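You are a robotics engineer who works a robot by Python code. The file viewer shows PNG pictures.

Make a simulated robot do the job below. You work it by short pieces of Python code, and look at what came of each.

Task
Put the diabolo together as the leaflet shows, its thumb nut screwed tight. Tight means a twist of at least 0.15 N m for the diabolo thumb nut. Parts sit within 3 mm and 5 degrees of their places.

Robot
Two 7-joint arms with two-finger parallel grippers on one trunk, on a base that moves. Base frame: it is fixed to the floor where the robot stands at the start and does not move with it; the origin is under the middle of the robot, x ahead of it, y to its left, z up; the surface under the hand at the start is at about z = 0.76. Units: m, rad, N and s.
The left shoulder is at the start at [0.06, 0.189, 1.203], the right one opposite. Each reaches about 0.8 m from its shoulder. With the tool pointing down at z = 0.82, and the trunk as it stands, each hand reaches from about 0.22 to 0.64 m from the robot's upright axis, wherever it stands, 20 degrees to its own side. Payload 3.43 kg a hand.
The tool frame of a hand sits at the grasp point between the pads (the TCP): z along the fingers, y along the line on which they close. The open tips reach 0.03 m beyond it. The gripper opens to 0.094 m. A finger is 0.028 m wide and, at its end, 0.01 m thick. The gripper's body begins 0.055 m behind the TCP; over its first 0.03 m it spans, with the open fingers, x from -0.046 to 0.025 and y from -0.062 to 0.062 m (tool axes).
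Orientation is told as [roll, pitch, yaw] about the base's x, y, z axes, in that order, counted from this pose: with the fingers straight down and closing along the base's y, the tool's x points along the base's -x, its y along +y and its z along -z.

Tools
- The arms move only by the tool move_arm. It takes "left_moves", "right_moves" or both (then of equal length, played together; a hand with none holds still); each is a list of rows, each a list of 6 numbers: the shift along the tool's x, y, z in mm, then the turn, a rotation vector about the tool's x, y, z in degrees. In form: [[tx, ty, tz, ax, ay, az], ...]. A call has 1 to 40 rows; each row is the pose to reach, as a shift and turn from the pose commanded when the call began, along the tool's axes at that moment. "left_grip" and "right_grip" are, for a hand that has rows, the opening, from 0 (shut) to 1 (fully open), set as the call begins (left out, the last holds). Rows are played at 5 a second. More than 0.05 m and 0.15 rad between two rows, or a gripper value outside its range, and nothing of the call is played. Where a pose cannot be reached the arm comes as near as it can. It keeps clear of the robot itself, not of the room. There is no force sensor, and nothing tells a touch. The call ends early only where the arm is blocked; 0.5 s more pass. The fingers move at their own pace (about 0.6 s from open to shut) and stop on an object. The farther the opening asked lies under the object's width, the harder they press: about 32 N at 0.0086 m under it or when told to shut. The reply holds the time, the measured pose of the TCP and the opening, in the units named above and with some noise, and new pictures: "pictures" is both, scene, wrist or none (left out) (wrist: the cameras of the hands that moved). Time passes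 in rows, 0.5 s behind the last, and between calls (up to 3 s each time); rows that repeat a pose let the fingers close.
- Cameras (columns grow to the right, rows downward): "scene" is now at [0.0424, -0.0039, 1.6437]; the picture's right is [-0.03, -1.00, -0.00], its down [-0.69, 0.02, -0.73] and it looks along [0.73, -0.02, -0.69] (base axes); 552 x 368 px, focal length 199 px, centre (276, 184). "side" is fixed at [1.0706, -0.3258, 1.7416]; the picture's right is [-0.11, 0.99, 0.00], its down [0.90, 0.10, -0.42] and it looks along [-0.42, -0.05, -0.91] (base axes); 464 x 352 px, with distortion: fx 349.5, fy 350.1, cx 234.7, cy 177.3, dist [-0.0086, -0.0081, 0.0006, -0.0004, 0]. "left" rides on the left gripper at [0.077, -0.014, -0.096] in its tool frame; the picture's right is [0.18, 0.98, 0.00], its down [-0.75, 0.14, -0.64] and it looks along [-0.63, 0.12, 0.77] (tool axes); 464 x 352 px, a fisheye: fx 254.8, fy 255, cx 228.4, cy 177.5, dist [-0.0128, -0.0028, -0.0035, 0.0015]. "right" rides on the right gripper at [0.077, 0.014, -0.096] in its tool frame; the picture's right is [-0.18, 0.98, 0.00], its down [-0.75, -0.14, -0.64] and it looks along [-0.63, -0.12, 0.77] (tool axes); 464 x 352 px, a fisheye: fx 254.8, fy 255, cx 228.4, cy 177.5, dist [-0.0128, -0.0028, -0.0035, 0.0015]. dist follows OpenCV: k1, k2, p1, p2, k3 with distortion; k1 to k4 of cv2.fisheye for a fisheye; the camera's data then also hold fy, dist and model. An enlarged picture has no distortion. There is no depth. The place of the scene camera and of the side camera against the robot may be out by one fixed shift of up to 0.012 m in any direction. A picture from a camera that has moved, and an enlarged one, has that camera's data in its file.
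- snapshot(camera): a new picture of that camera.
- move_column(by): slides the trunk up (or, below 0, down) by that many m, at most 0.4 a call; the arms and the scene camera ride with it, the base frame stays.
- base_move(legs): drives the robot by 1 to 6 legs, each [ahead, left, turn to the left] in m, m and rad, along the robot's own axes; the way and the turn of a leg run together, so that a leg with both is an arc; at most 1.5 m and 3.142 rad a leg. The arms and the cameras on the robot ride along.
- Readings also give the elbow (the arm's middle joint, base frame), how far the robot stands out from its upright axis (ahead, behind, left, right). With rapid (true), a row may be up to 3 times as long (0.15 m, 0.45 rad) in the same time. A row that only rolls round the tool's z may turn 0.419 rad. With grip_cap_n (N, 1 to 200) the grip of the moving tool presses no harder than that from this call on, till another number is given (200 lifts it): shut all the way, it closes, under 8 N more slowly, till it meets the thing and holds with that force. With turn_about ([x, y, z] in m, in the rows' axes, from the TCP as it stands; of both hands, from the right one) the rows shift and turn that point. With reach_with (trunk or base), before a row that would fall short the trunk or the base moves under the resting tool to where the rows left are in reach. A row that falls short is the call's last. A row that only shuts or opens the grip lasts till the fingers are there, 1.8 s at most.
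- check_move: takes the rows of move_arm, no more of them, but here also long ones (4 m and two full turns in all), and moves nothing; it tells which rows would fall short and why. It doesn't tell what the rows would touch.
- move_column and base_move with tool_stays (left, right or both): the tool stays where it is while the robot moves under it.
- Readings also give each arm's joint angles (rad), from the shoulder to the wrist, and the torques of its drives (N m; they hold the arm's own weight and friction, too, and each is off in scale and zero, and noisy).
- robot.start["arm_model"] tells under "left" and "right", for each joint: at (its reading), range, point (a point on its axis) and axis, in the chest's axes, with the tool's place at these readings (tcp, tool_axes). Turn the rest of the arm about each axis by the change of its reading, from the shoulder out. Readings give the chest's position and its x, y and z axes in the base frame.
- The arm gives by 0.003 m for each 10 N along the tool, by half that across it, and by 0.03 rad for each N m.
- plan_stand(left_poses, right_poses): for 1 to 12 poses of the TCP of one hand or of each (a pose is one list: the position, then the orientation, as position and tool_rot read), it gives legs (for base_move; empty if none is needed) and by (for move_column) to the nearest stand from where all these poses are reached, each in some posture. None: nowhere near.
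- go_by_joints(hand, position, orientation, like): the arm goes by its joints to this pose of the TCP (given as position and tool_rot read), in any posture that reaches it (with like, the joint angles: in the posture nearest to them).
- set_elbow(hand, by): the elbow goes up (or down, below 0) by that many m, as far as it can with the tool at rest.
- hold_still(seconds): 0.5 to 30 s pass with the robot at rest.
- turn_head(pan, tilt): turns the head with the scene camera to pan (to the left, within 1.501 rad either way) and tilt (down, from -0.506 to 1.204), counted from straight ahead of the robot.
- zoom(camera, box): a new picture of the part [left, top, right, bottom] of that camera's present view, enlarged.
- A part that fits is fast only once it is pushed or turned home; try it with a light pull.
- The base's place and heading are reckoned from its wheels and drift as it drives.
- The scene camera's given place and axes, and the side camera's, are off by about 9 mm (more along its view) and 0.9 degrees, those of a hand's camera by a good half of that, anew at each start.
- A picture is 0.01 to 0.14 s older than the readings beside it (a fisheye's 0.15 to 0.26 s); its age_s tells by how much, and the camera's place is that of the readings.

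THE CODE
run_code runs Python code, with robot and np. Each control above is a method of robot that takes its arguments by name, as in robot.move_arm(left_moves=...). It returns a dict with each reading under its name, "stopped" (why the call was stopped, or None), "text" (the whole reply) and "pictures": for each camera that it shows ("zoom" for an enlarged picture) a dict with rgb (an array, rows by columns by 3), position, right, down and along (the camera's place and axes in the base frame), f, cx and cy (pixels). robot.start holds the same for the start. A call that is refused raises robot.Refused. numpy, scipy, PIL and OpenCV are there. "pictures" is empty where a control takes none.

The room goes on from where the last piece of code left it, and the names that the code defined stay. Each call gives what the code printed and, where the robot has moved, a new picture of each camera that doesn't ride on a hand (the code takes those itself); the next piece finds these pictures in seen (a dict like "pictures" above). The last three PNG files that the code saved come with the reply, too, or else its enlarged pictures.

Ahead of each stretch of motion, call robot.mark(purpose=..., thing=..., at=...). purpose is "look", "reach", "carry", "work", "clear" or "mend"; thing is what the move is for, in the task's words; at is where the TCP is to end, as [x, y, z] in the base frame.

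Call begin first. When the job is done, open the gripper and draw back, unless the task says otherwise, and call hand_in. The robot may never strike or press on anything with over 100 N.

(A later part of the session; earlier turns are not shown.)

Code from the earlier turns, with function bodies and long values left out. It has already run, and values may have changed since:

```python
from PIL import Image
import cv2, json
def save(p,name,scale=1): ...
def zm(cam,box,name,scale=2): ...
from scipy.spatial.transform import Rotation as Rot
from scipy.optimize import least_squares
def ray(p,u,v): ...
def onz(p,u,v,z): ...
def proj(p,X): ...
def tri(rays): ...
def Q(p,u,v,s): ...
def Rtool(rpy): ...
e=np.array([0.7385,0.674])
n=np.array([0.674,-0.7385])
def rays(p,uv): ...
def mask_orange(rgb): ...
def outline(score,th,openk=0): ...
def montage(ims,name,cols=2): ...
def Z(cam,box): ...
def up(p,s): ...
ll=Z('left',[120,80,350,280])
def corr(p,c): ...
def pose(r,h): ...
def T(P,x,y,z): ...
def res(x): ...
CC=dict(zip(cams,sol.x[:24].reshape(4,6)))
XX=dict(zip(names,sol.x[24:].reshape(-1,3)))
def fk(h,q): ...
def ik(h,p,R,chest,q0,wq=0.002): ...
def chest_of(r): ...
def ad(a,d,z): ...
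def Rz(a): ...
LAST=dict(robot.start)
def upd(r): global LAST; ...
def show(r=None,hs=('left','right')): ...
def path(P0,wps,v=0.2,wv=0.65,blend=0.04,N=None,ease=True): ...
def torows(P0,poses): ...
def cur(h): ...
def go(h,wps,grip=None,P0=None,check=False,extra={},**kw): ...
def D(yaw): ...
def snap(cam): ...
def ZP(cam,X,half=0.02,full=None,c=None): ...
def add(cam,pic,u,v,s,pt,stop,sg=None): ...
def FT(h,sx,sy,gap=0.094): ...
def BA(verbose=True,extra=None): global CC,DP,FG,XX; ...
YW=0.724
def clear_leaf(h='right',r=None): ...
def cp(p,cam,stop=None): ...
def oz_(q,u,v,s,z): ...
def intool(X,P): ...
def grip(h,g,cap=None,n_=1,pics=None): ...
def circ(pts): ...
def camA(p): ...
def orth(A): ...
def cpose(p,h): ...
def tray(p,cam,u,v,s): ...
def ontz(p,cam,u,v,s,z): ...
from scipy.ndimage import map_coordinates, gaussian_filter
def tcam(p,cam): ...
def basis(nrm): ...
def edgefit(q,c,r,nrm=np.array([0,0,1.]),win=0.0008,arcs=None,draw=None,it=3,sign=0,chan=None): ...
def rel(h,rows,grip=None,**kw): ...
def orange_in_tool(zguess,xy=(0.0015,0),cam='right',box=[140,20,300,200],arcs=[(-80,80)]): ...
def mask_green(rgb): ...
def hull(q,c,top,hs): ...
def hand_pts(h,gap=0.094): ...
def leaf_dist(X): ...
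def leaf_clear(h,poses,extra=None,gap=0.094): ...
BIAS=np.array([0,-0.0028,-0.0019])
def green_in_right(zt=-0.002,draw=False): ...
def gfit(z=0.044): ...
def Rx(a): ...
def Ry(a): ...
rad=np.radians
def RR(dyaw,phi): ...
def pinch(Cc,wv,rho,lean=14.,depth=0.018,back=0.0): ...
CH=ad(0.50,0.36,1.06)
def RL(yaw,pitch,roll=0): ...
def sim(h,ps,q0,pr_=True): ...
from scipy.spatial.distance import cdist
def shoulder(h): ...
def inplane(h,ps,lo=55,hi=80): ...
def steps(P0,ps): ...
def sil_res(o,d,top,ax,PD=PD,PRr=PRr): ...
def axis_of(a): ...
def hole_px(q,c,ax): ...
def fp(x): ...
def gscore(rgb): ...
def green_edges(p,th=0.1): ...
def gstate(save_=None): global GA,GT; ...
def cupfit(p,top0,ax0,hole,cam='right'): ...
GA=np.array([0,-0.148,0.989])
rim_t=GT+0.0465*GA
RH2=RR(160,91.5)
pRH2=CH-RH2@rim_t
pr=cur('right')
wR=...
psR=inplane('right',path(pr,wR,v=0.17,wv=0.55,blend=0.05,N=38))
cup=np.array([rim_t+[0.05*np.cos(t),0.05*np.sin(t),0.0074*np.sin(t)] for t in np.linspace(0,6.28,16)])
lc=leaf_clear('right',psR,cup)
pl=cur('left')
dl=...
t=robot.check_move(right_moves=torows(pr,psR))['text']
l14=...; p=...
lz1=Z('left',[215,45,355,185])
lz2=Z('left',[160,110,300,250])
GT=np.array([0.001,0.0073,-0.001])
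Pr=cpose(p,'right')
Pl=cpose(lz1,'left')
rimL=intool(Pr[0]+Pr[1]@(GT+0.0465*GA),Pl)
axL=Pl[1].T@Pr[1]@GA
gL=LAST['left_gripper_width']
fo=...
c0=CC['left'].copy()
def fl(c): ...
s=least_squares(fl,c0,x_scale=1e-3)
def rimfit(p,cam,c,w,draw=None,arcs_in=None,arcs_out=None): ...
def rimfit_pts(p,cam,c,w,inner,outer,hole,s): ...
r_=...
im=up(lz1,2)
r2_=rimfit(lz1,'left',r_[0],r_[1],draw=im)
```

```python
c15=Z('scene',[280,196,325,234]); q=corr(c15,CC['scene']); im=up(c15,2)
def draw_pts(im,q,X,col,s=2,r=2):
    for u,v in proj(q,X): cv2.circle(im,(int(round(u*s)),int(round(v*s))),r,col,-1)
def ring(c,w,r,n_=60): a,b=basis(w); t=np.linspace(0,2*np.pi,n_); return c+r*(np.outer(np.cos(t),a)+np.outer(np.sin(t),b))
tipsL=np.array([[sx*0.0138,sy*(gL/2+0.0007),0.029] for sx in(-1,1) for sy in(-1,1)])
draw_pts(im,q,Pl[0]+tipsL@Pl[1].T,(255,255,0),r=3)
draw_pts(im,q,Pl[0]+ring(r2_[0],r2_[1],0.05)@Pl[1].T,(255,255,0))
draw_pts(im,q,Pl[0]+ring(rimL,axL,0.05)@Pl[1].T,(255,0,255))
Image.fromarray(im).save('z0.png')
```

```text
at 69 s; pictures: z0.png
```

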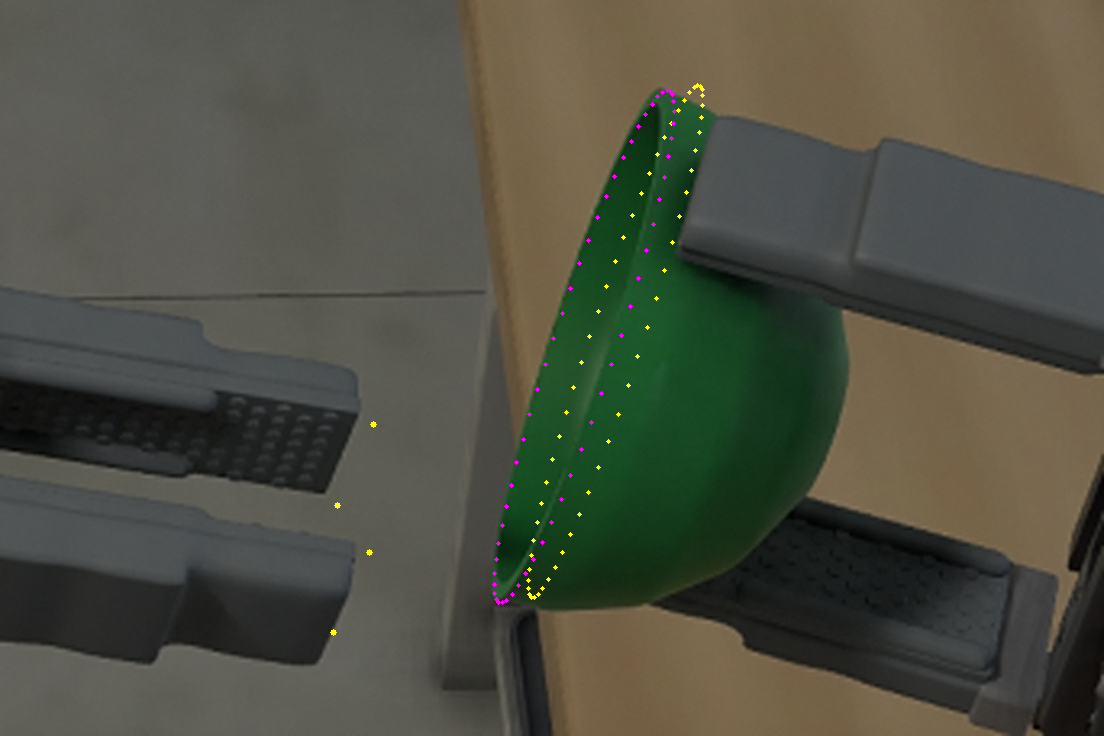

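```python
for nm,pic in [('ll',ll),('lz1',lz1),('lz2',lz2),('l14',l14)]: print(nm,pic['f'],pic['cx'],pic['cy'],pic['position'],pic['along'],pic['right'],pic['rgb'].shape)
print(Q(tcam(lz1,'left'),292,806,2.5),Q(tcam(lz2,'left'),630,170,2))
for pic,u,v,s,sx,sy,g in fo: print(sx,sy,g,ontz(pic,'left',u,v,s,0.029))
im=up(l14,3); q=tcam(l14,'left'); draw_pts(im,q,ring(r2_[0],r2_[1],0.05),(255,255,0),s=3); draw_pts(im,q,tipsL,(255,0,0),s=3); Image.fromarray(im).save('z0.png')
print('left reading',cur('left'),'\ncam pose',Pl)
```

```text
ll 446.5 216.1 226.1 [0.3167 0.1152 1.14  ] [ 0.6307  0.1187 -0.7669] [-0.1842  0.9829  0.0006] (464, 464, 3)
lz1 690.3 40.7 441.4 [0.4601 0.1838 1.0113] [ 0.5765 -0.6488  0.4966] [ 0.7901  0.5975 -0.1365] (464, 464, 3)
lz2 797.9 226.0 223.1 [0.4601 0.1838 1.0113] [ 0.5765 -0.6488  0.4966] [ 0.7901  0.5975 -0.1365] (464, 464, 3)
l14 254.8 228.4 177.5 [0.4601 0.1838 1.0113] [ 0.5765 -0.6488  0.4966] [ 0.7901  0.5975 -0.1365] (352, 464, 3)
(array([ 0.085 , -0.017 , -0.0996]), array([-0.4742,  0.1998,  0.8574])) (array([ 0.085 , -0.017 , -0.0996]), array([-0.4734,  0.2009,  0.8576]))
1 -1 0.0939 [ 0.0136 -0.0474  0.029 ]
1 1 0.0939 [0.0138 0.0477 0.029 ]
-1 1 0.0939 [-0.0137  0.0476  0.029 ]
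1 -1 0.0248 [ 0.0142 -0.0135  0.029 ]
1 1 0.0248 [0.014  0.0132 0.029 ]
left reading (array([0.5309, 0.1023, 1.0717]), array([[-0.0624,  0.8149,  0.5763],
       [ 0.1665,  0.5778, -0.799 ],
       [-0.9841,  0.0461, -0.1718]])) 
cam pose (array([0.5316, 0.1024, 1.0714]), array([[-0.0621,  0.8153,  0.5757],
       [ 0.1643,  0.5773, -0.7999],
       [-0.9845,  0.0449, -0.1698]]))
at 69 s; pictures: z0.png
```

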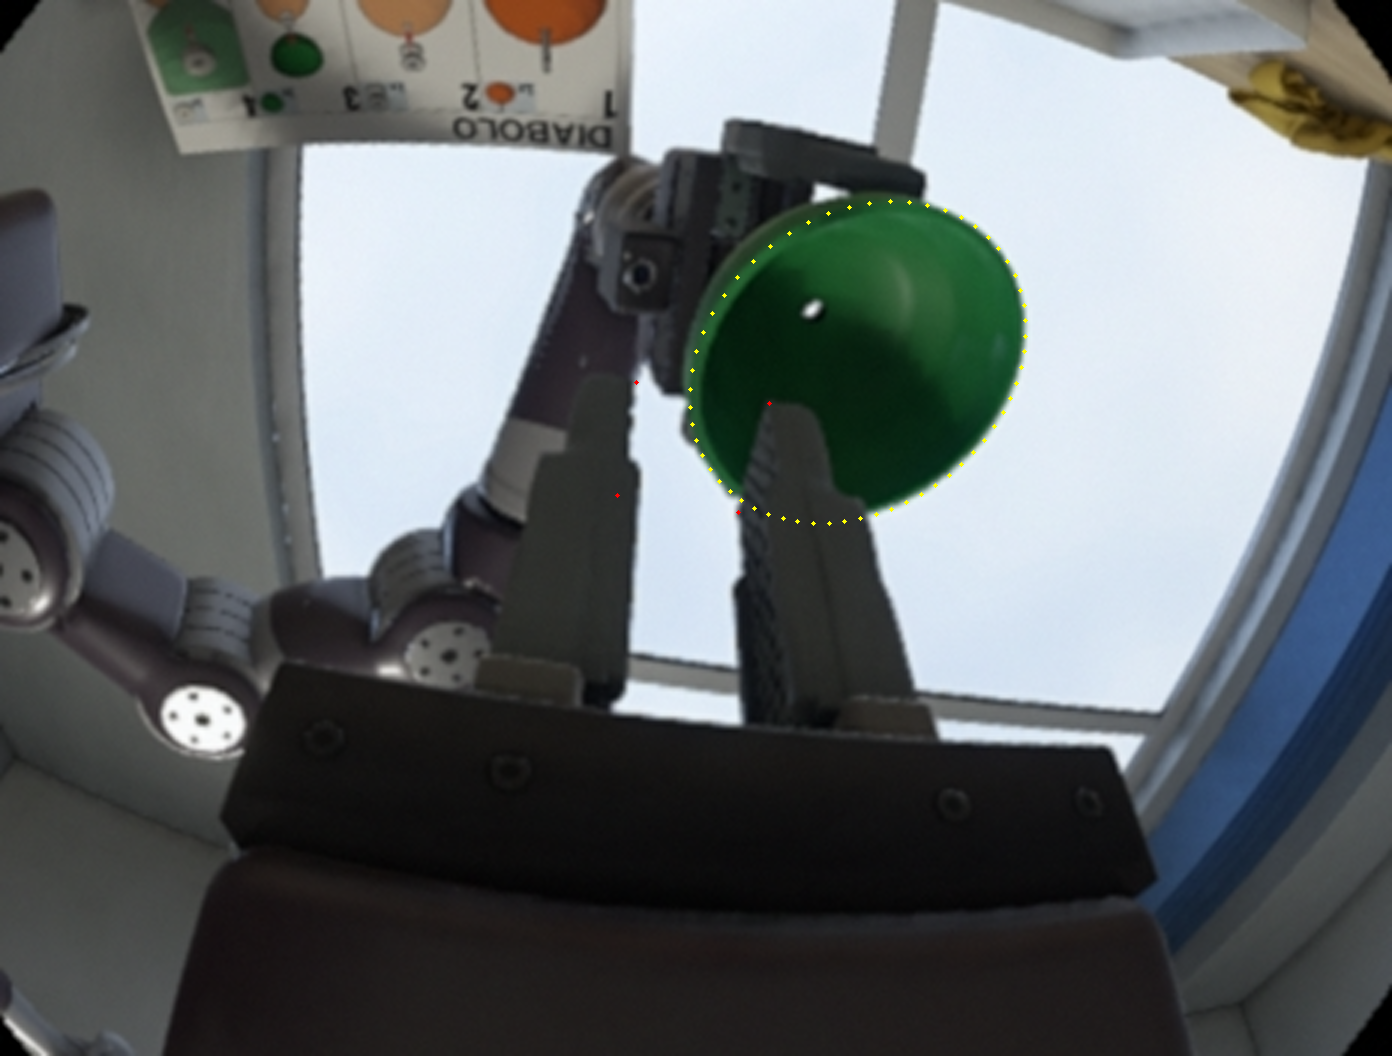

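```python
cL_=np.array([0.0010,0.0491,0.0745]); wL_=np.array([0.008,0.213,-0.977]); wL_/=np.linalg.norm(wL_)
tp,tR=pinch(cL_,wL_,np.array([0,-1.,0]),lean=14,depth=0.018); print(tp,np.degrees(Rot.from_matrix(tR).as_rotvec()))
I=(np.zeros(3),np.eye(3)); ps=path(I,[(tp*[1,1,0.45],tR),(tp,tR)],v=0.07,blend=0.01); rows=torows(I,ps); print(len(rows))
Pl_=cur('left'); robot.mark(purpose='reach',thing='green cup',at=list(map(float,Pl_[0]+Pl_[1]@tp)))
upd(robot.move_arm(left_moves=rows)); show()
lz3=Z('left',[170,60,380,270]); save(lz3,'z0.png',2)
c16=Z('scene',[280,196,325,234]); save(c16,'z1.png',2)
cg=tR.T@(r2_[0]-tp); wg=tR.T@r2_[1]; im=up(lz3,2); r3_=rimfit(lz3,'left',cg,wg,draw=im); print(cg,wg,r3_); Image.fromarray(im).save('z0.png')
```

```text
[0.0012 0.0021 0.0529] [-1.7015 -0.4691 -0.007 ]
6
t 70.6 stopped None base [0.165, -0.1499, 0.721] chest z 1.2063
  left [0.5628 0.0614 1.0613] ad [0.457 0.334] rot [0.274, -1.41, -1.196] w 0.0248 
     q [-0.22, 0.686, 0.675, 1.372, -1.497, -1.37, 0.367] tq [0.57, -14.36, -4.97, -3.84, 0.62, -0.83, 0.11]
  right [0.6296 0.0288 1.059 ] ad [0.4844 0.4031] rot [-1.601, 0.001, -2.769] w 0.0934 
     q [0.473, 0.698, 0.819, 1.318, -1.679, -1.634, -1.271] tq [0.22, -20.07, -5.22, -1.57, 0.45, -1.92, -0.09]
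[-0.0012  0.0471  0.0262] [ 0.0067  0.2466 -0.9691] (array([-0.0015,  0.0479,  0.0286]), array([ 0.0021,  0.2445, -0.9696]), np.float64(0.04998924888690359), np.float64(0.04678237602141755), 121)
at 71 s; pictures: scene, side, z1.png, z0.png
```

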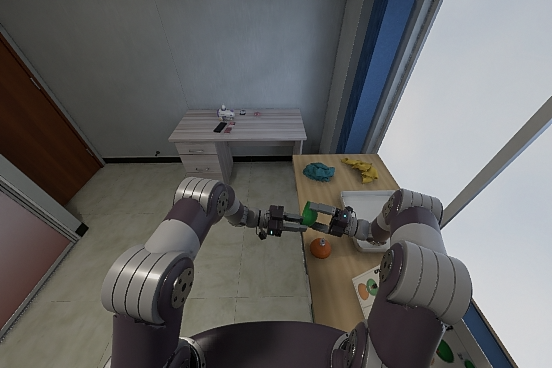

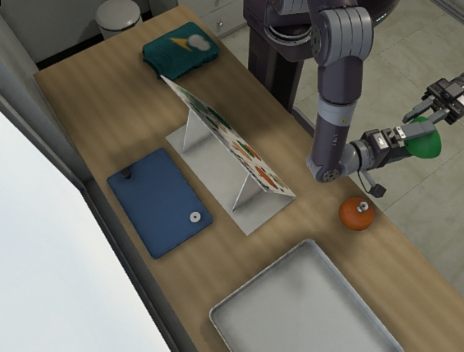

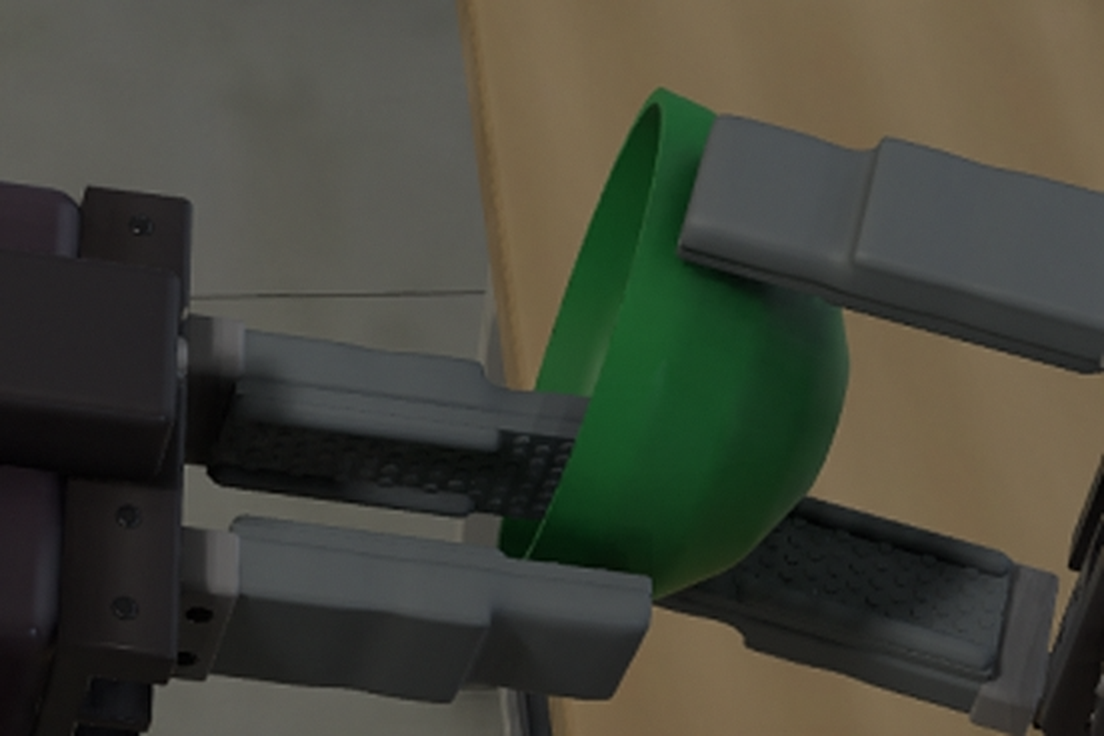

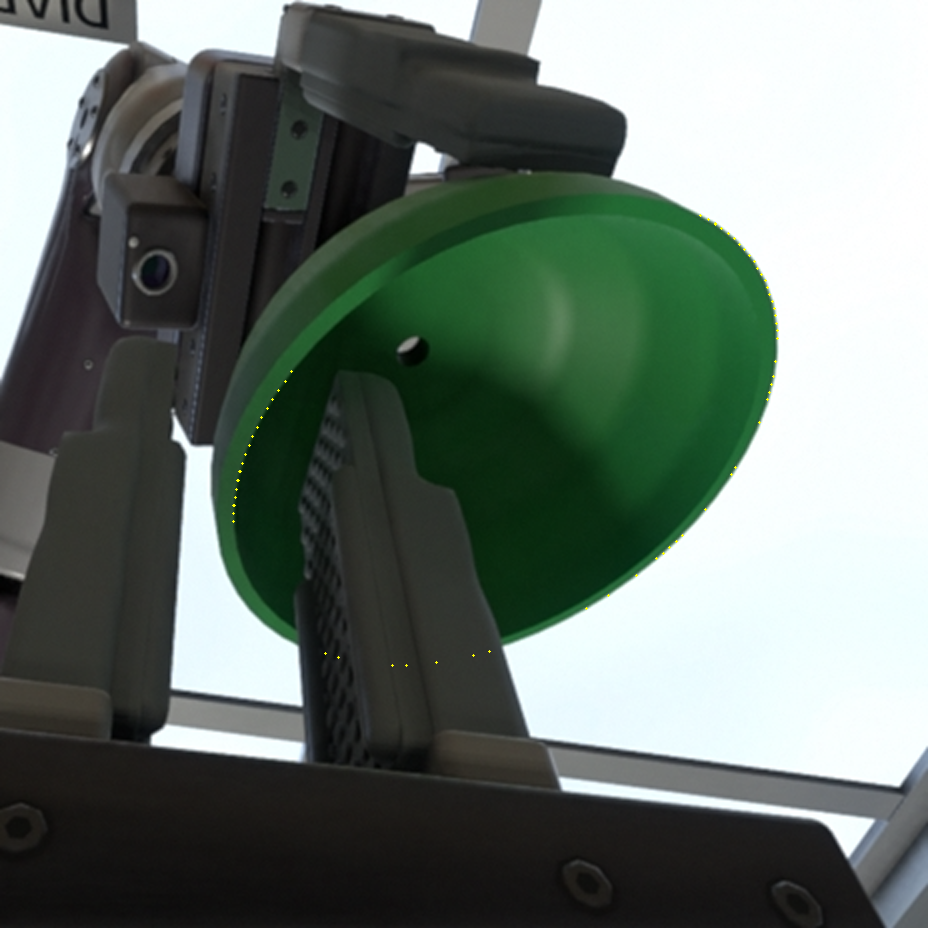

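```python
def rimfit(p,cam,c,w,draw=None,wins=(0.0012,0.0008,0.0006)):
    q=tcam(p,cam)
    for win in wins:
        g=gaussian_filter(q['rgb'].astype(float),(0.8,0.8,0)); a,b=basis(w); H,W=g.shape[:2]; ds=[];rs=[];px=[]
        for r in (0.047,0.05):
            for t in np.radians(np.arange(0,360,2.)):
                u=a*np.cos(t)+b*np.sin(t); s=np.linspace(-win,win,41); uv=proj(q,c+np.outer(r+s,u))
                if uv.min()<2 or uv[:,0].max()>W-2 or uv[:,1].max()>H-2: continue
                pr=np.stack([map_coordinates(g[...,i],[uv[:,1]-.5,uv[:,0]-.5],order=1) for i in range(3)],1)
                side=pr[-1] if r<0.048 else pr[0]
                if side[1]-max(side[0],side[2])<0.2*side[1]: continue
                m=gaussian_filter(np.linalg.norm(np.gradient(pr,axis=0),axis=1),2); i=np.argmax(m)
                if i<3 or i>37 or np.linalg.norm(pr[-1]-pr[0])<8: continue
                px.append(uv[i]); rs.append(r)
        o,d=rays(q,np.array(px)); rs=np.array(rs)
        def f(x):
            cc=c+x[:3]*1e-3; ww=w+(a*x[3]+b*x[4])*0.02; ww/=np.linalg.norm(ww)
            X=o+d*(((cc-o)@ww)/(d@ww))[:,None]; return (np.linalg.norm(X-cc,axis=1)-rs)/0.00012
        s=least_squares(f,np.zeros(5),loss='cauchy'); c=c+s.x[:3]*1e-3; w=w+(a*s.x[3]+b*s.x[4])*0.02; w/=np.linalg.norm(w)
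    if draw is not None:
        for (u,v),e_ in zip(px,s.fun): cv2.circle(draw,(int(u*2),int(v*2)),1,(255,255,0) if abs(e_)<2 else (255,0,0),-1)
    return c,w,np.median(np.abs(s.fun))*0.12,len(s.fun)
r_=rimfit_pts(lz3,'left',cg,wg,[(600,214),(450,243),(330,331),(260,430),(237,520),(262,590),(750,300),(700,238),(690,510),(560,612)],[(600,194),(778,345),(700,214),(504,646),(600,602),(735,470),(224,560),(295,642)],(413,351),2); print(r_)
im=up(lz3,2); r3_=rimfit(lz3,'left',r_[0],r_[1],draw=im); print(r3_); Image.fromarray(im).save('z0.png')
print(pinch(r3_[0],r3_[1],np.array([0,-1.,0])))
print(rimfit(lz1,'left',r2_[0],r2_[1]))
```

```text
(array([-0.0001,  0.0455,  0.027 ]), array([-0.0002,  0.2216, -0.9751]), np.float64(0.046673412434511695), np.float64(0.04174163310131826), np.float64(22.490370827834816))
(array([-0.0003,  0.0451,  0.0264]), array([-0.0103,  0.2226, -0.9749]), np.float64(0.05535251118229944), 275)
(array([-0.0005, -0.0017,  0.0043]), array([[ 0.9999, -0.0002,  0.0106],
       [-0.    ,  0.9998,  0.0198],
       [-0.0106, -0.0198,  0.9997]]))
(array([-0.0002,  0.0499,  0.0775]), array([ 0.0144,  0.2177, -0.9759]), np.float64(0.05276717555981885), 287)
at 71 s; pictures: z0.png
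```

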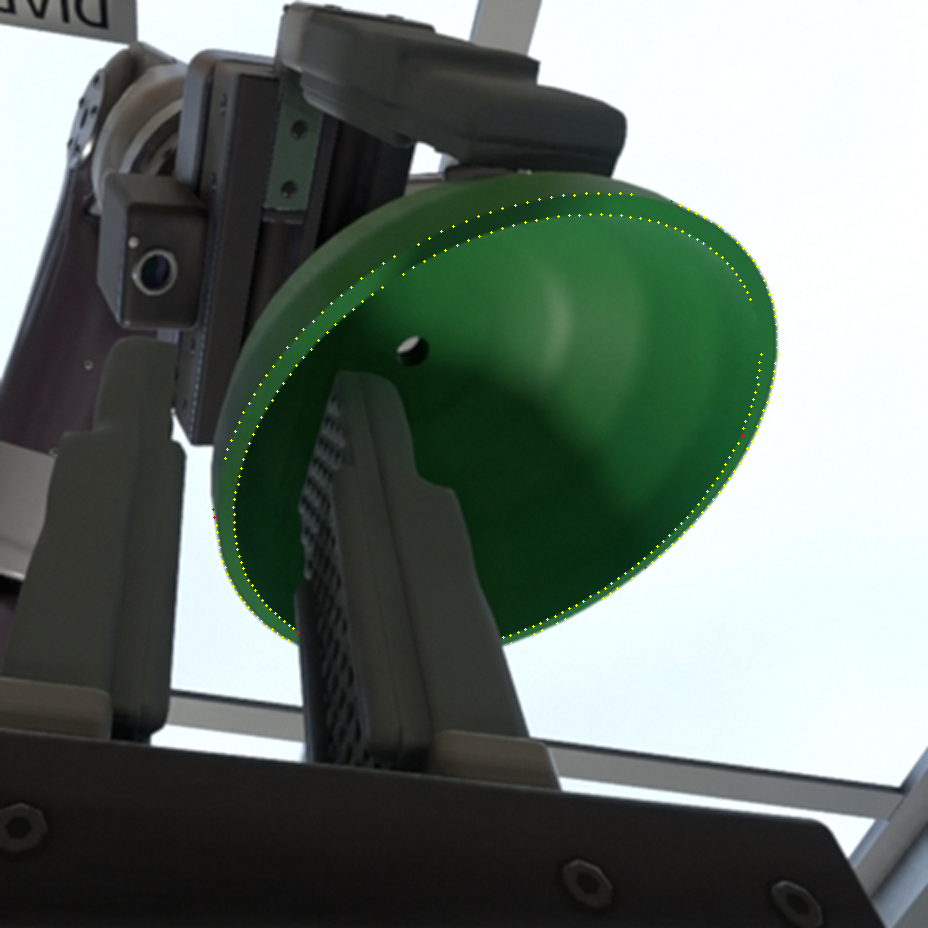

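```python
rel('left',[[-0.3,-1.8,2.5,-0.8,0.4,0]])
grip('left',0.0,cap=18); show()
lz4=Z('left',[170,60,380,270]); im=up(lz4,2); 
r4_=rimfit(lz4,'left',r3_[0]+[0.0003,0.0018,-0.0025],r3_[1],draw=im,wins=(0.0014,0.0014,0.001,0.0007)); print(r4_); Image.fromarray(im).save('z0.png')
c17=Z('scene',[280,196,325,234]); save(c17,'z1.png',2)
```

```text
t 73.2 stopped None base [0.165, -0.1499, 0.721] chest z 1.2063
  left [0.5625 0.0588 1.0614] ad [0.455  0.3357] rot [0.304, -1.404, -1.211] w 0.0053 
     q [-0.225, 0.667, 0.686, 1.389, -1.477, -1.356, 0.349] tq [0.25, -12.98, -4.75, -3.89, 0.76, -0.49, 0.1]
  right [0.628  0.0283 1.0586] ad [0.4829 0.4024] rot [-1.599, 0.002, -2.771] w 0.0932 
     q [0.475, 0.698, 0.82, 1.318, -1.681, -1.634, -1.274] tq [-0.33, -20.84, -5.14, -1.12, 0.16, -2.6, -0.1]
(array([0.0006, 0.0471, 0.0231]), array([ 0.0087,  0.2445, -0.9696]), np.float64(0.06529148586371936), 239)
at 73 s; pictures: scene, side, z0.png, z1.png
```

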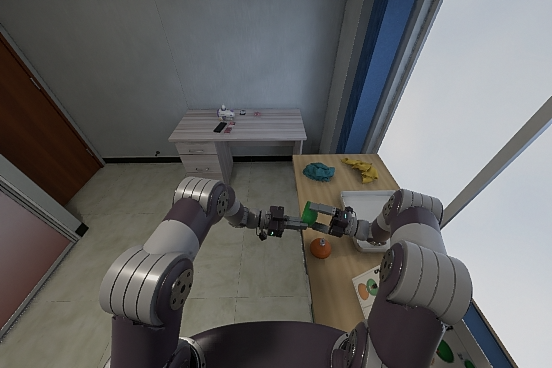

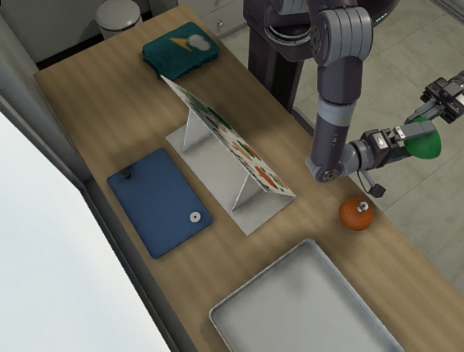

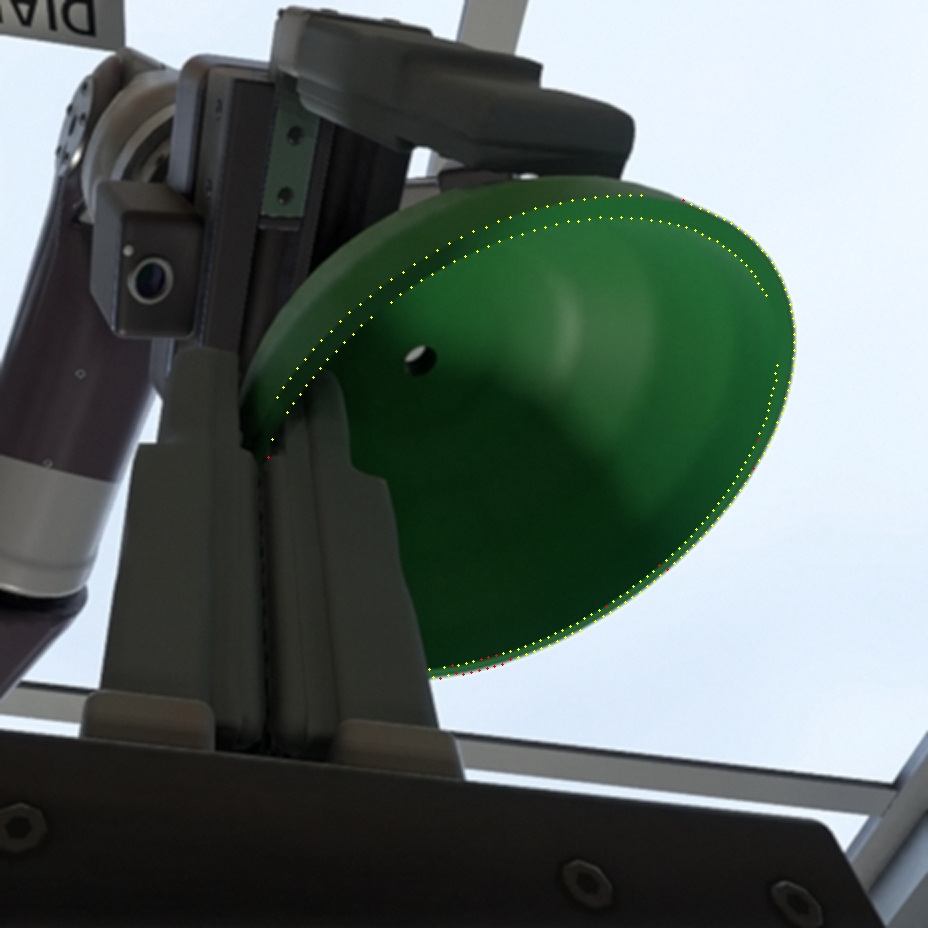

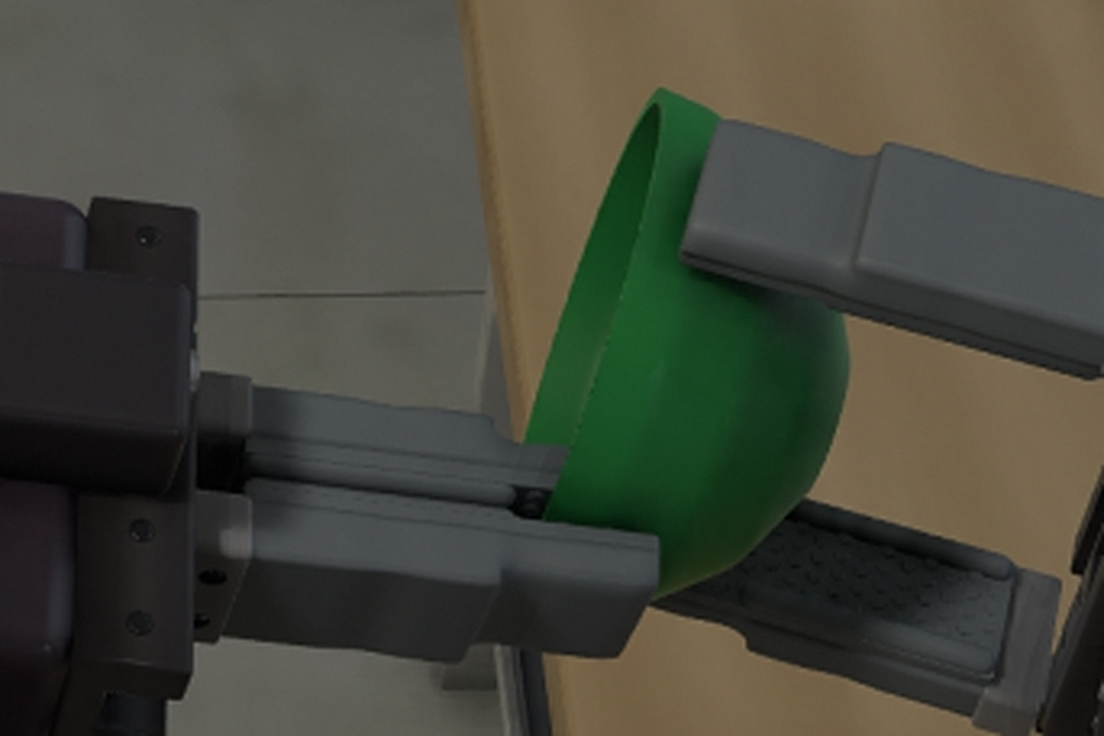

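```python
sAx=Z('side',[341,190,381,220]); cAx=Z('scene',[304,232,338,260]); montage([up(sAx,1.5),up(cAx,1.25)],'z0.png')
CT,WT=r4_[0],r4_[1]; HB=CT-0.0465*WT
def left_place(hb,gamma):
    rho_w=Rz(YW+rad(gamma))@[1,0,0]; rho_t=np.array([0,-1.,0]); rho_t=rho_t-WT*(rho_t@WT); rho_t/=np.linalg.norm(rho_t)
    R=np.array([rho_w,np.cross([0,0,1.],rho_w),[0,0,1.]]).T@np.array([rho_t,np.cross(WT,rho_t),WT])
    return hb-R@HB,R
pl=cur('left'); pr=cur('right'); uW=pl[1]@WT
tipL=XX['tip']+[0,-0.001,0]
PE=left_place(tipL+[0,0,0.025],100); print(PE,PE[0][:2]@e,PE[0][:2]@n)
pl1=(pl[0]+0.045*uW,pl[1])
wL=[(ad(0.50,0.26,1.06),RL(-55,68,-15)),(ad(0.50,0.33,1.03),RL(-36,42,-55)),(PE[0]+[0,0,0.045],PE[1]),PE]
psL=path(pl1,wL,v=0.19,wv=0.62,blend=0.04); print(len(psL))
def inplane2(h,ps,c=47,hw0=10,hw1=24):
    s=shoulder(h); out=[]
    for p,R in ps:
        z=R[:,2]; phi=np.degrees(np.arccos(-z[2])); w=np.clip((hw1-abs(phi-c))/(hw1-hw0),0,1)
        v=p-s; nn=np.array([-v[1],v[0],0]); nn/=np.linalg.norm(nn)
        z2=z-nn*(z@nn)*w; z2/=np.linalg.norm(z2); out.append((p,Rot.from_rotvec(np.cross(z,z2)).as_matrix()@R))
    return out
psL=inplane2('left',psL,c=42); ch=chest_of(LAST); o2=sim('left',psL,LAST['left_joint angles']); print(steps(pl1,psL))
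W=XX['washer']+BIAS
wR=[(ad(0.575,0.53,1.11),RR(90,76)),(ad(0.41,0.72,1.14),RR(45,45)),(ad(0.27,0.835,1.11),RR(10,8)),(np.r_[W[:2],1.02],D(YW)),(np.r_[W[:2],W[2]+0.03+0.045],D(YW))]
psR=inplane('right',path(pr,wR,v=0.22,wv=0.66,blend=0.04)); print(len(psR),steps(pr,psR)); print(leaf_clear('right',psR,gap=0.094))
N=len(psR); lead=6; psL2=([pl1]*lead+psL+[psL[-1]]*40)[:N]
cupL=np.r_[ring(CT,WT,0.05,16),ring(CT-0.03*WT,WT,0.038,12),[HB]]
print([round(float(cdist(a[0]+hand_pts('right')@a[1].T,b[0]+np.r_[cupL,hand_pts('left',0.005)]@b[1].T).min()),3) for a,b in zip(psR,psL2)])
```

```text
(array([0.6591, 0.0341, 0.9395]), array([[ 0.621 ,  0.7587,  0.1969],
       [ 0.7838, -0.6039, -0.1452],
       [ 0.0087,  0.2445, -0.9696]])) 0.5097038779267409 0.4190400850154558
26
[[-0.12  0.66  0.67  1.39 -1.56 -1.38  0.37  0.  ]
 [-0.12  0.53  0.74  1.52 -1.38 -1.23  0.26  0.  ]
 [-0.15  0.39  0.81  1.63 -1.12 -1.08  0.11  0.  ]
 [-0.24  0.29  0.86  1.68 -0.82 -0.9  -0.08  0.  ]
 [-0.48  0.21  0.88  1.67 -0.21 -0.56 -0.56  0.  ]
 [-0.57  0.28  0.8   1.6  -0.   -0.34 -0.89  0.  ]
 [-0.6   0.36  0.73  1.52  0.   -0.18 -1.06  0.  ]
 [-0.63  0.43  0.68  1.44 -0.   -0.05 -1.26  0.  ]
 [-0.65  0.52  0.61  1.36 -0.    0.11 -1.48  0.  ]
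 [-0.64  0.6   0.6   1.2   0.23  0.31 -1.95  0.  ]
 [-0.63  0.72  0.53  1.05  0.3   0.52 -2.24  0.  ]
 [-0.64  0.87  0.43  0.9   0.27  0.72 -2.41  0.  ]
 [-0.66  1.02  0.39  0.81  0.23  0.75 -2.47  0.  ]]
(np.float64(0.022375779368443656), 0.19561456057719373)
32 (np.float64(0.043117059935879776), 0.15110099995237072)
[0.184 0.177 0.171 0.163 0.152 0.141 0.133 0.129 0.128 0.131 0.129 0.121
 0.11  0.111 0.116 0.086 0.061 0.049 0.047 0.047 0.047 0.05  0.055 0.063
 0.063 0.064 0.062 0.058 0.06  0.065 0.081 0.086]
[0.027, 0.035, 0.044, 0.059, 0.072, 0.087, 0.105, 0.126, 0.139, 0.155, 0.178, 0.204, 0.224, 0.216, 0.219, 0.234, 0.256, 0.277, 0.296, 0.312, 0.327, 0.338, 0.35, 0.366, 0.374, 0.377, 0.375, 0.361, 0.348, 0.343, 0.342, 0.342]
at 73 s; pictures: z0.png
```

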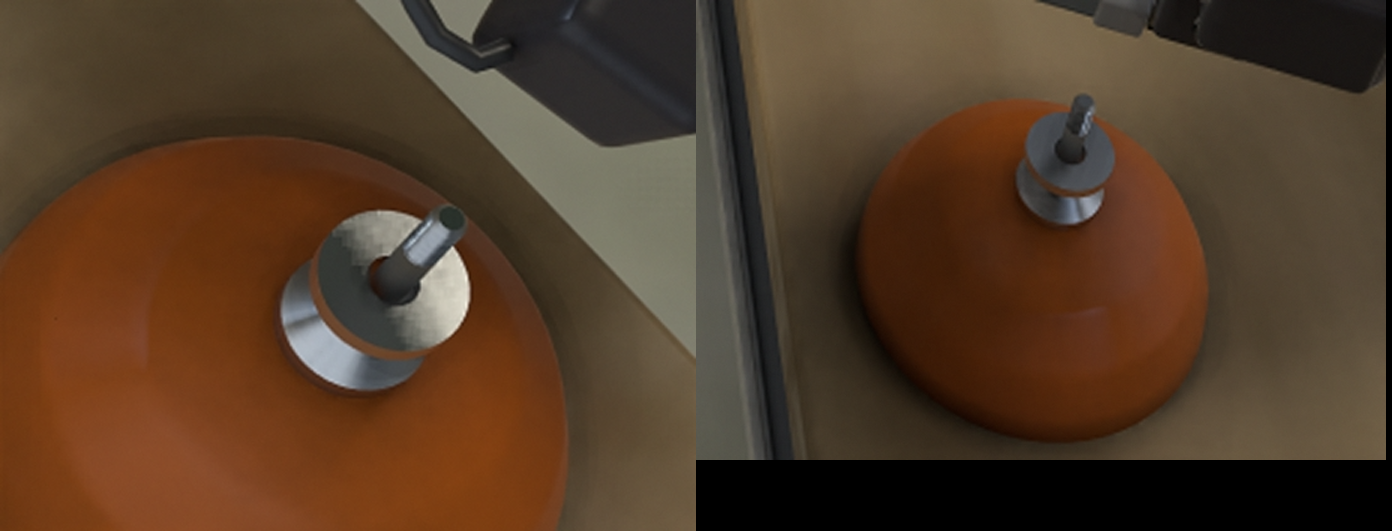

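```python
robot.mark(purpose='carry',thing='green cup',at=list(map(float,PE[0])))
rowsL=[[0]*6,[0]*6]+[list(WT*k)+[0,0,0] for k in (5,17,33,45)]
upd(robot.move_arm(left_moves=[[float(x) for x in r] for r in rowsL],right_moves=[[0]*6]*6,right_grip=1.0)); show()
lz5=Z('left',[170,60,380,270]); im=up(lz5,2); r5_=rimfit(lz5,'left',CT,WT,draw=im); print(r5_); Image.fromarray(im).save('z0.png')
```

```text
t 74.9 stopped None base [0.165, -0.1499, 0.721] chest z 1.2063
  left [0.5446 0.0992 1.0688] ad [0.469  0.2938] rot [0.291, -1.398, -1.199] w 0.0053 
     q [-0.117, 0.663, 0.667, 1.386, -1.583, -1.396, 0.38] tq [-0.16, -13.79, -5.59, -3.94, 0.73, -1.01, 0.17]
  right [0.6285 0.0306 1.0572] ad [0.4848 0.401 ] rot [-1.601, 0.002, -2.771] w 0.0939 
     q [0.473, 0.7, 0.819, 1.318, -1.679, -1.634, -1.272] tq [0.33, -20.21, -5.13, -1.33, 0.39, -1.65, -0.1]
(array([0.0005, 0.0471, 0.0238]), array([ 0.0121,  0.2551, -0.9668]), np.float64(0.0674115858523075), 213)
at 75 s; pictures: scene, side, z0.png
```

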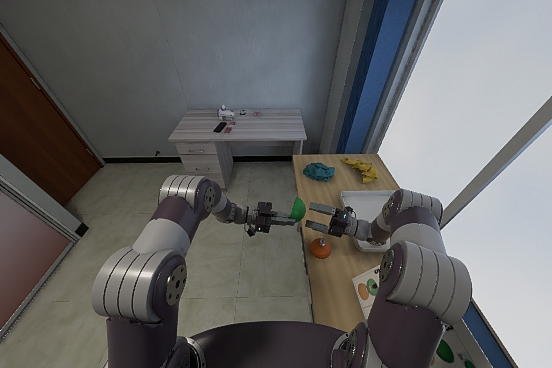

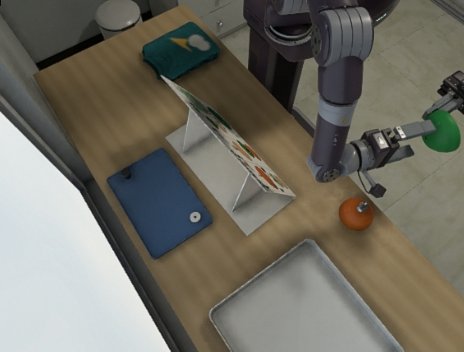

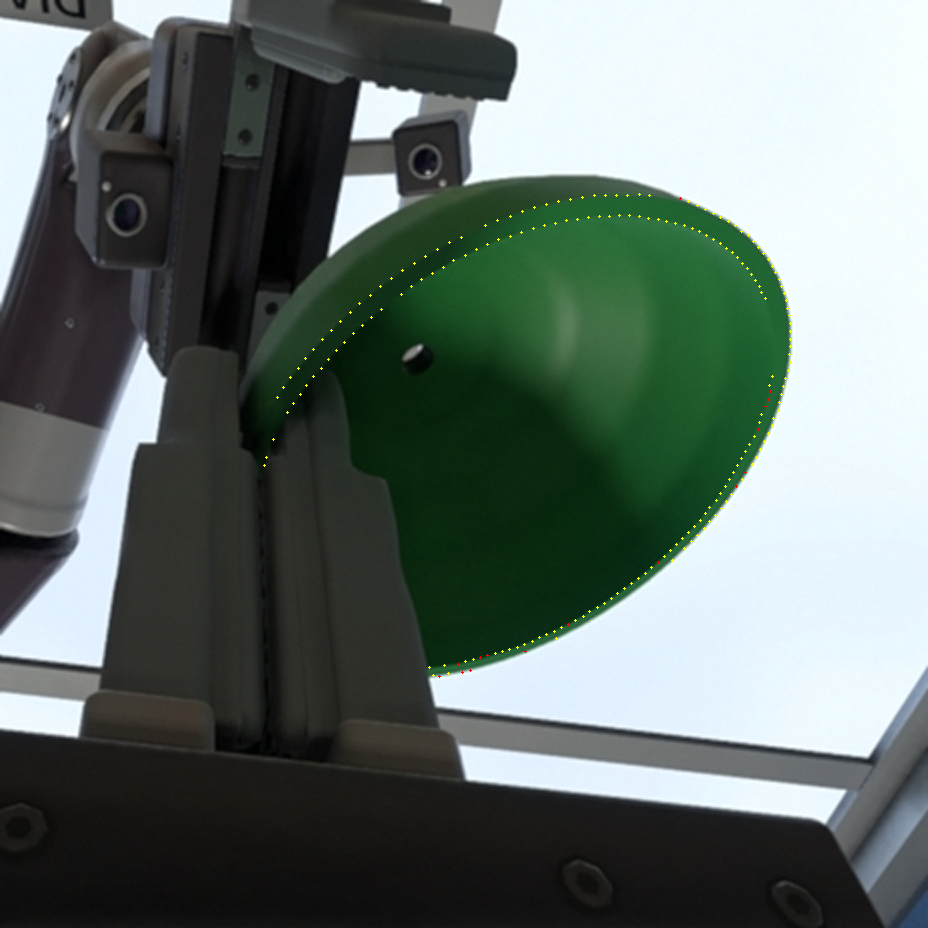

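```python
CT,WT=r5_[0],r5_[1]; HB=CT-0.0465*WT
PE=left_place(tipL+[0,0,0.025],100); pl=cur('left'); pr=cur('right')
wL=[(ad(0.50,0.26,1.06),RL(-50,66,-15)),(ad(0.50,0.33,1.03),RL(-36,42,-55)),(PE[0]+[0,0,0.045],PE[1]),PE]
psL=inplane2('left',path(pl,wL,v=0.19,wv=0.62,blend=0.04,N=34),c=42,hw0=8,hw1=26)
psR=inplane('right',path(pr,wR,v=0.22,wv=0.66,blend=0.04,N=37)); psL2=[pl]*3+psL
print(steps(pl,psL2),steps(pr,psR),leaf_clear('right',psR,gap=0.055).min())
dm=min(float(cdist(a[0]+hand_pts('right')@a[1].T,b[0]+np.r_[cupL,hand_pts('left',0.005)]@b[1].T).min()) for a,b in zip(psR,psL2)); print(dm)
print('lowest cup point',np.round([(b[0]+cupL@b[1].T)[:,2].min() for b in psL2[-12:]],3))
t=robot.check_move(right_moves=torows(pr,psR),left_moves=torows(pl,psL2))['text']; print(t)
if t.startswith('every row') and max(steps(pl,psL2)[1],steps(pr,psR)[1])<0.15 and dm>0.02:
    upd(robot.move_arm(right_moves=torows(pr,psR),left_moves=torows(pl,psL2),right_grip=0.55)); show(); print(clear_leaf())
    lz6=Z('left',[150,20,400,270]); save(lz6,'z0.png',2)
    s18=Z('side',[335,160,415,220]); save(s18,'z1.png',2)
    c18=Z('scene',[292,215,352,262]); save(c18,'z2.png',2)
```

```text
(np.float64(0.019990167249648465), 0.11666264201460193) (np.float64(0.036962036997227665), 0.12706171246460463) 0.058
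0.024445105799087395
lowest cup point [0.97  0.965 0.959 0.954 0.949 0.944 0.939 0.934 0.925 0.909 0.889 0.883]
every row is in reach
t 83.5 stopped None base [0.165, -0.1499, 0.721] chest z 1.204
  left [0.6581 0.0341 0.9394] ad [0.509  0.4184] rot [0.262, 0.011, -2.238] w 0.0053 
     q [-0.649, 0.981, 0.468, 0.778, 0.255, 0.726, -2.489] tq [-0.03, -17.86, -7.04, -5.07, 0.18, -0.29, 0.05]
  right [ 0.7604 -0.4695  0.8522] ad [0.2451 0.8592] rot [-0.005, 0.002, 0.726] w 0.0517 
     q [1.189, 1.026, 0.429, 1.122, -0.007, 0.555, -1.185] tq [0.33, -24.57, -6.08, -2.27, 0.06, 0.05, -0.07]
0.12313595473647429
at 84 s; pictures: scene, side, z0.png, z1.png, z2.png
```

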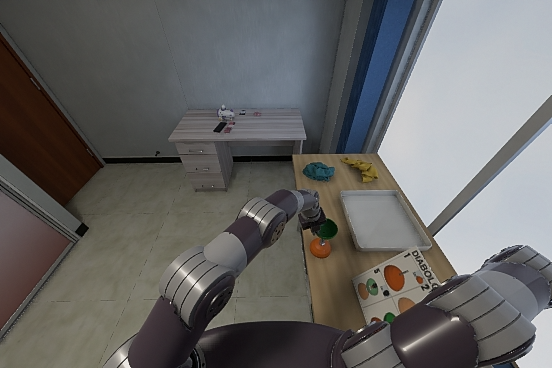

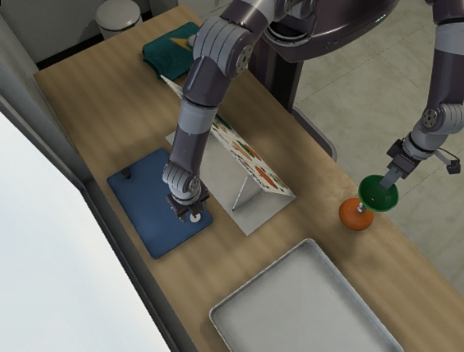

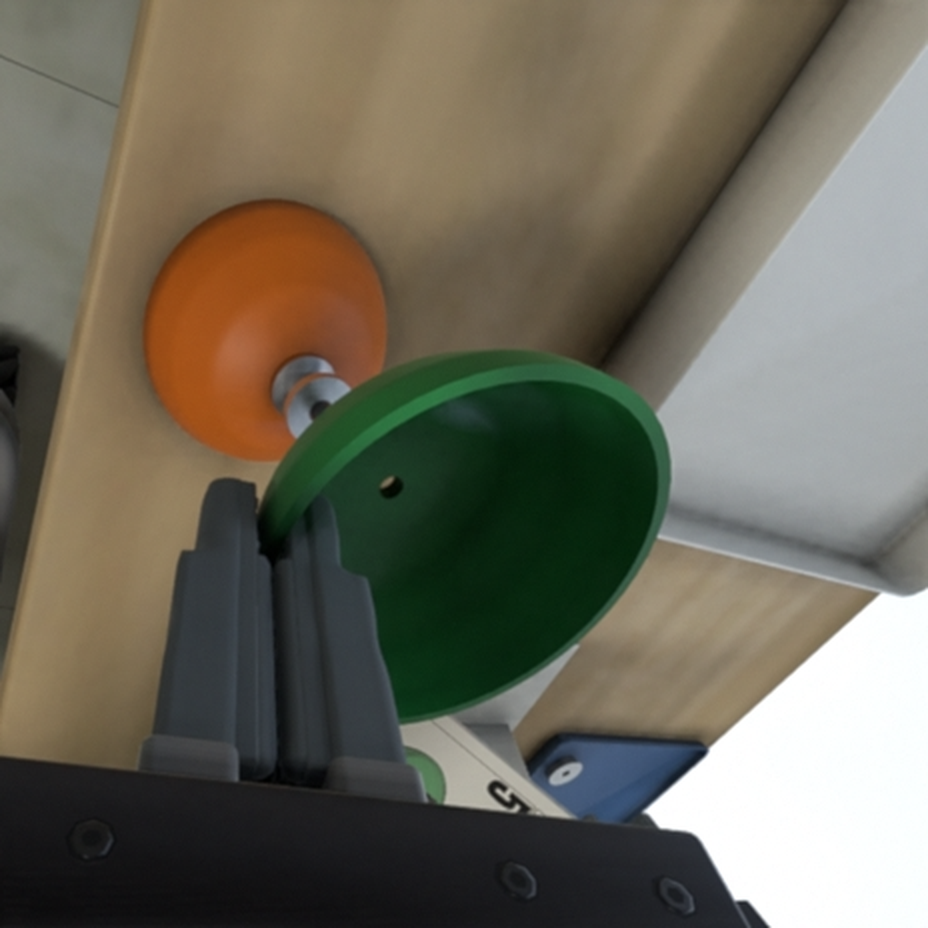

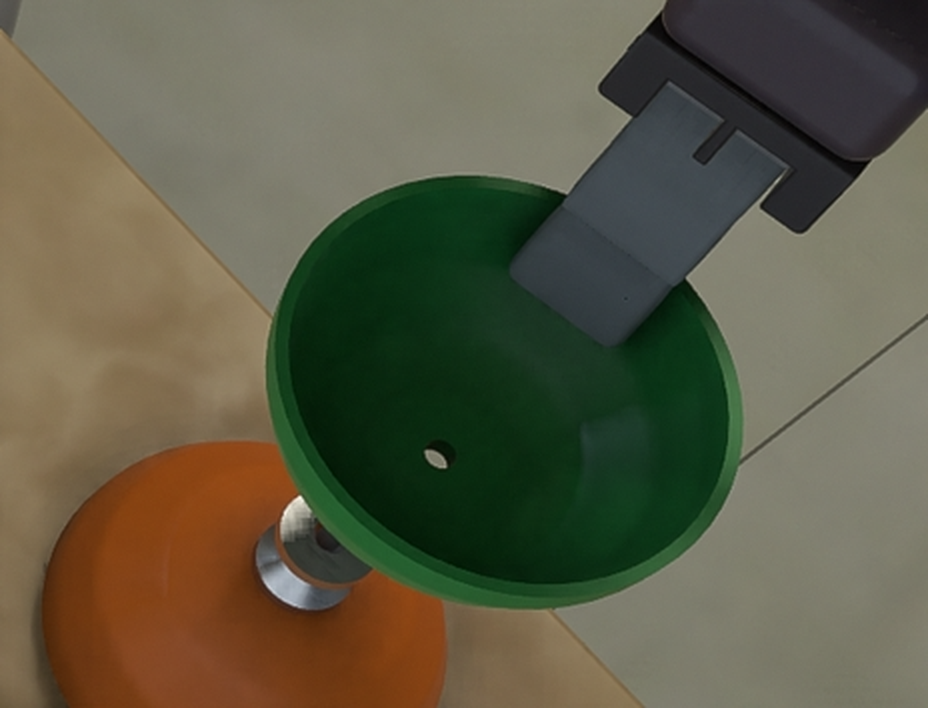

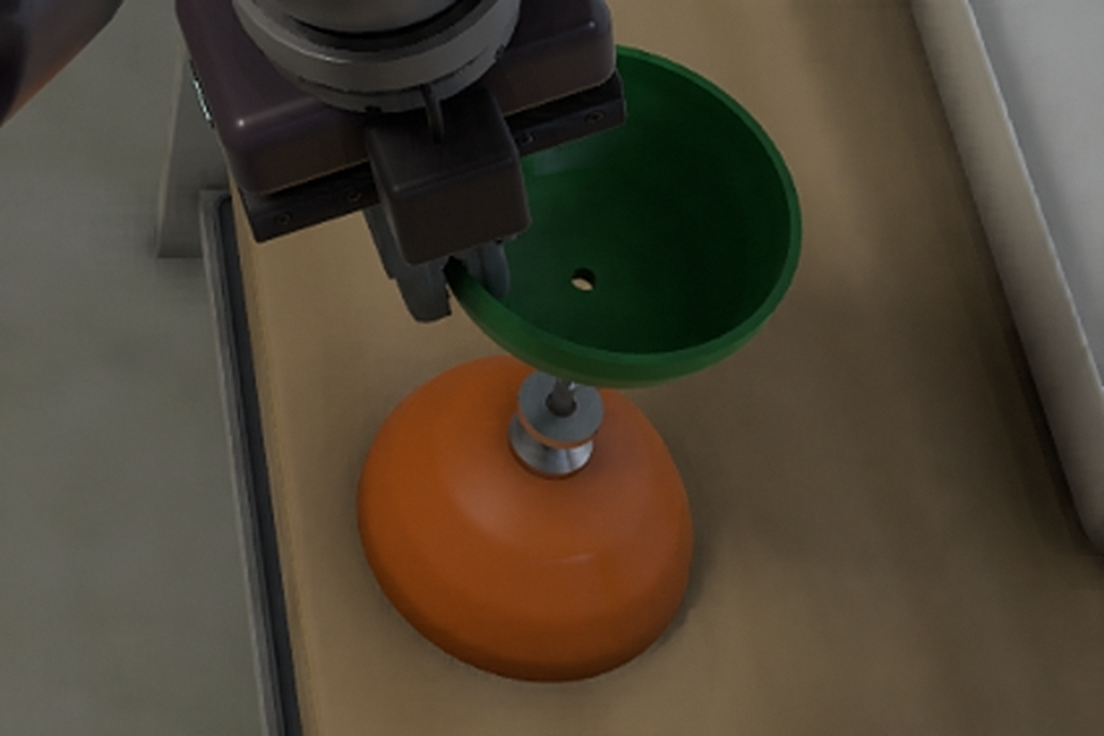

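```python
def bright(im,g=1.8): return np.clip((im/255.)**(1/g)*255,0,255).astype(np.uint8)
s19=Z('side',[353,192,385,216]); c19=Z('scene',[309,229,336,247]); l19=Z('left',[215,105,275,165])
montage([bright(up(s19,2)),bright(up(c19,2))],'z0.png',1); Image.fromarray(bright(up(l19,2))).save('z1.png'); print(s19['rgb'].shape,c19['rgb'].shape)
```

```text
(354, 464, 3) (368, 552, 3)
at 84 s; pictures: z0.png, z1.png
```

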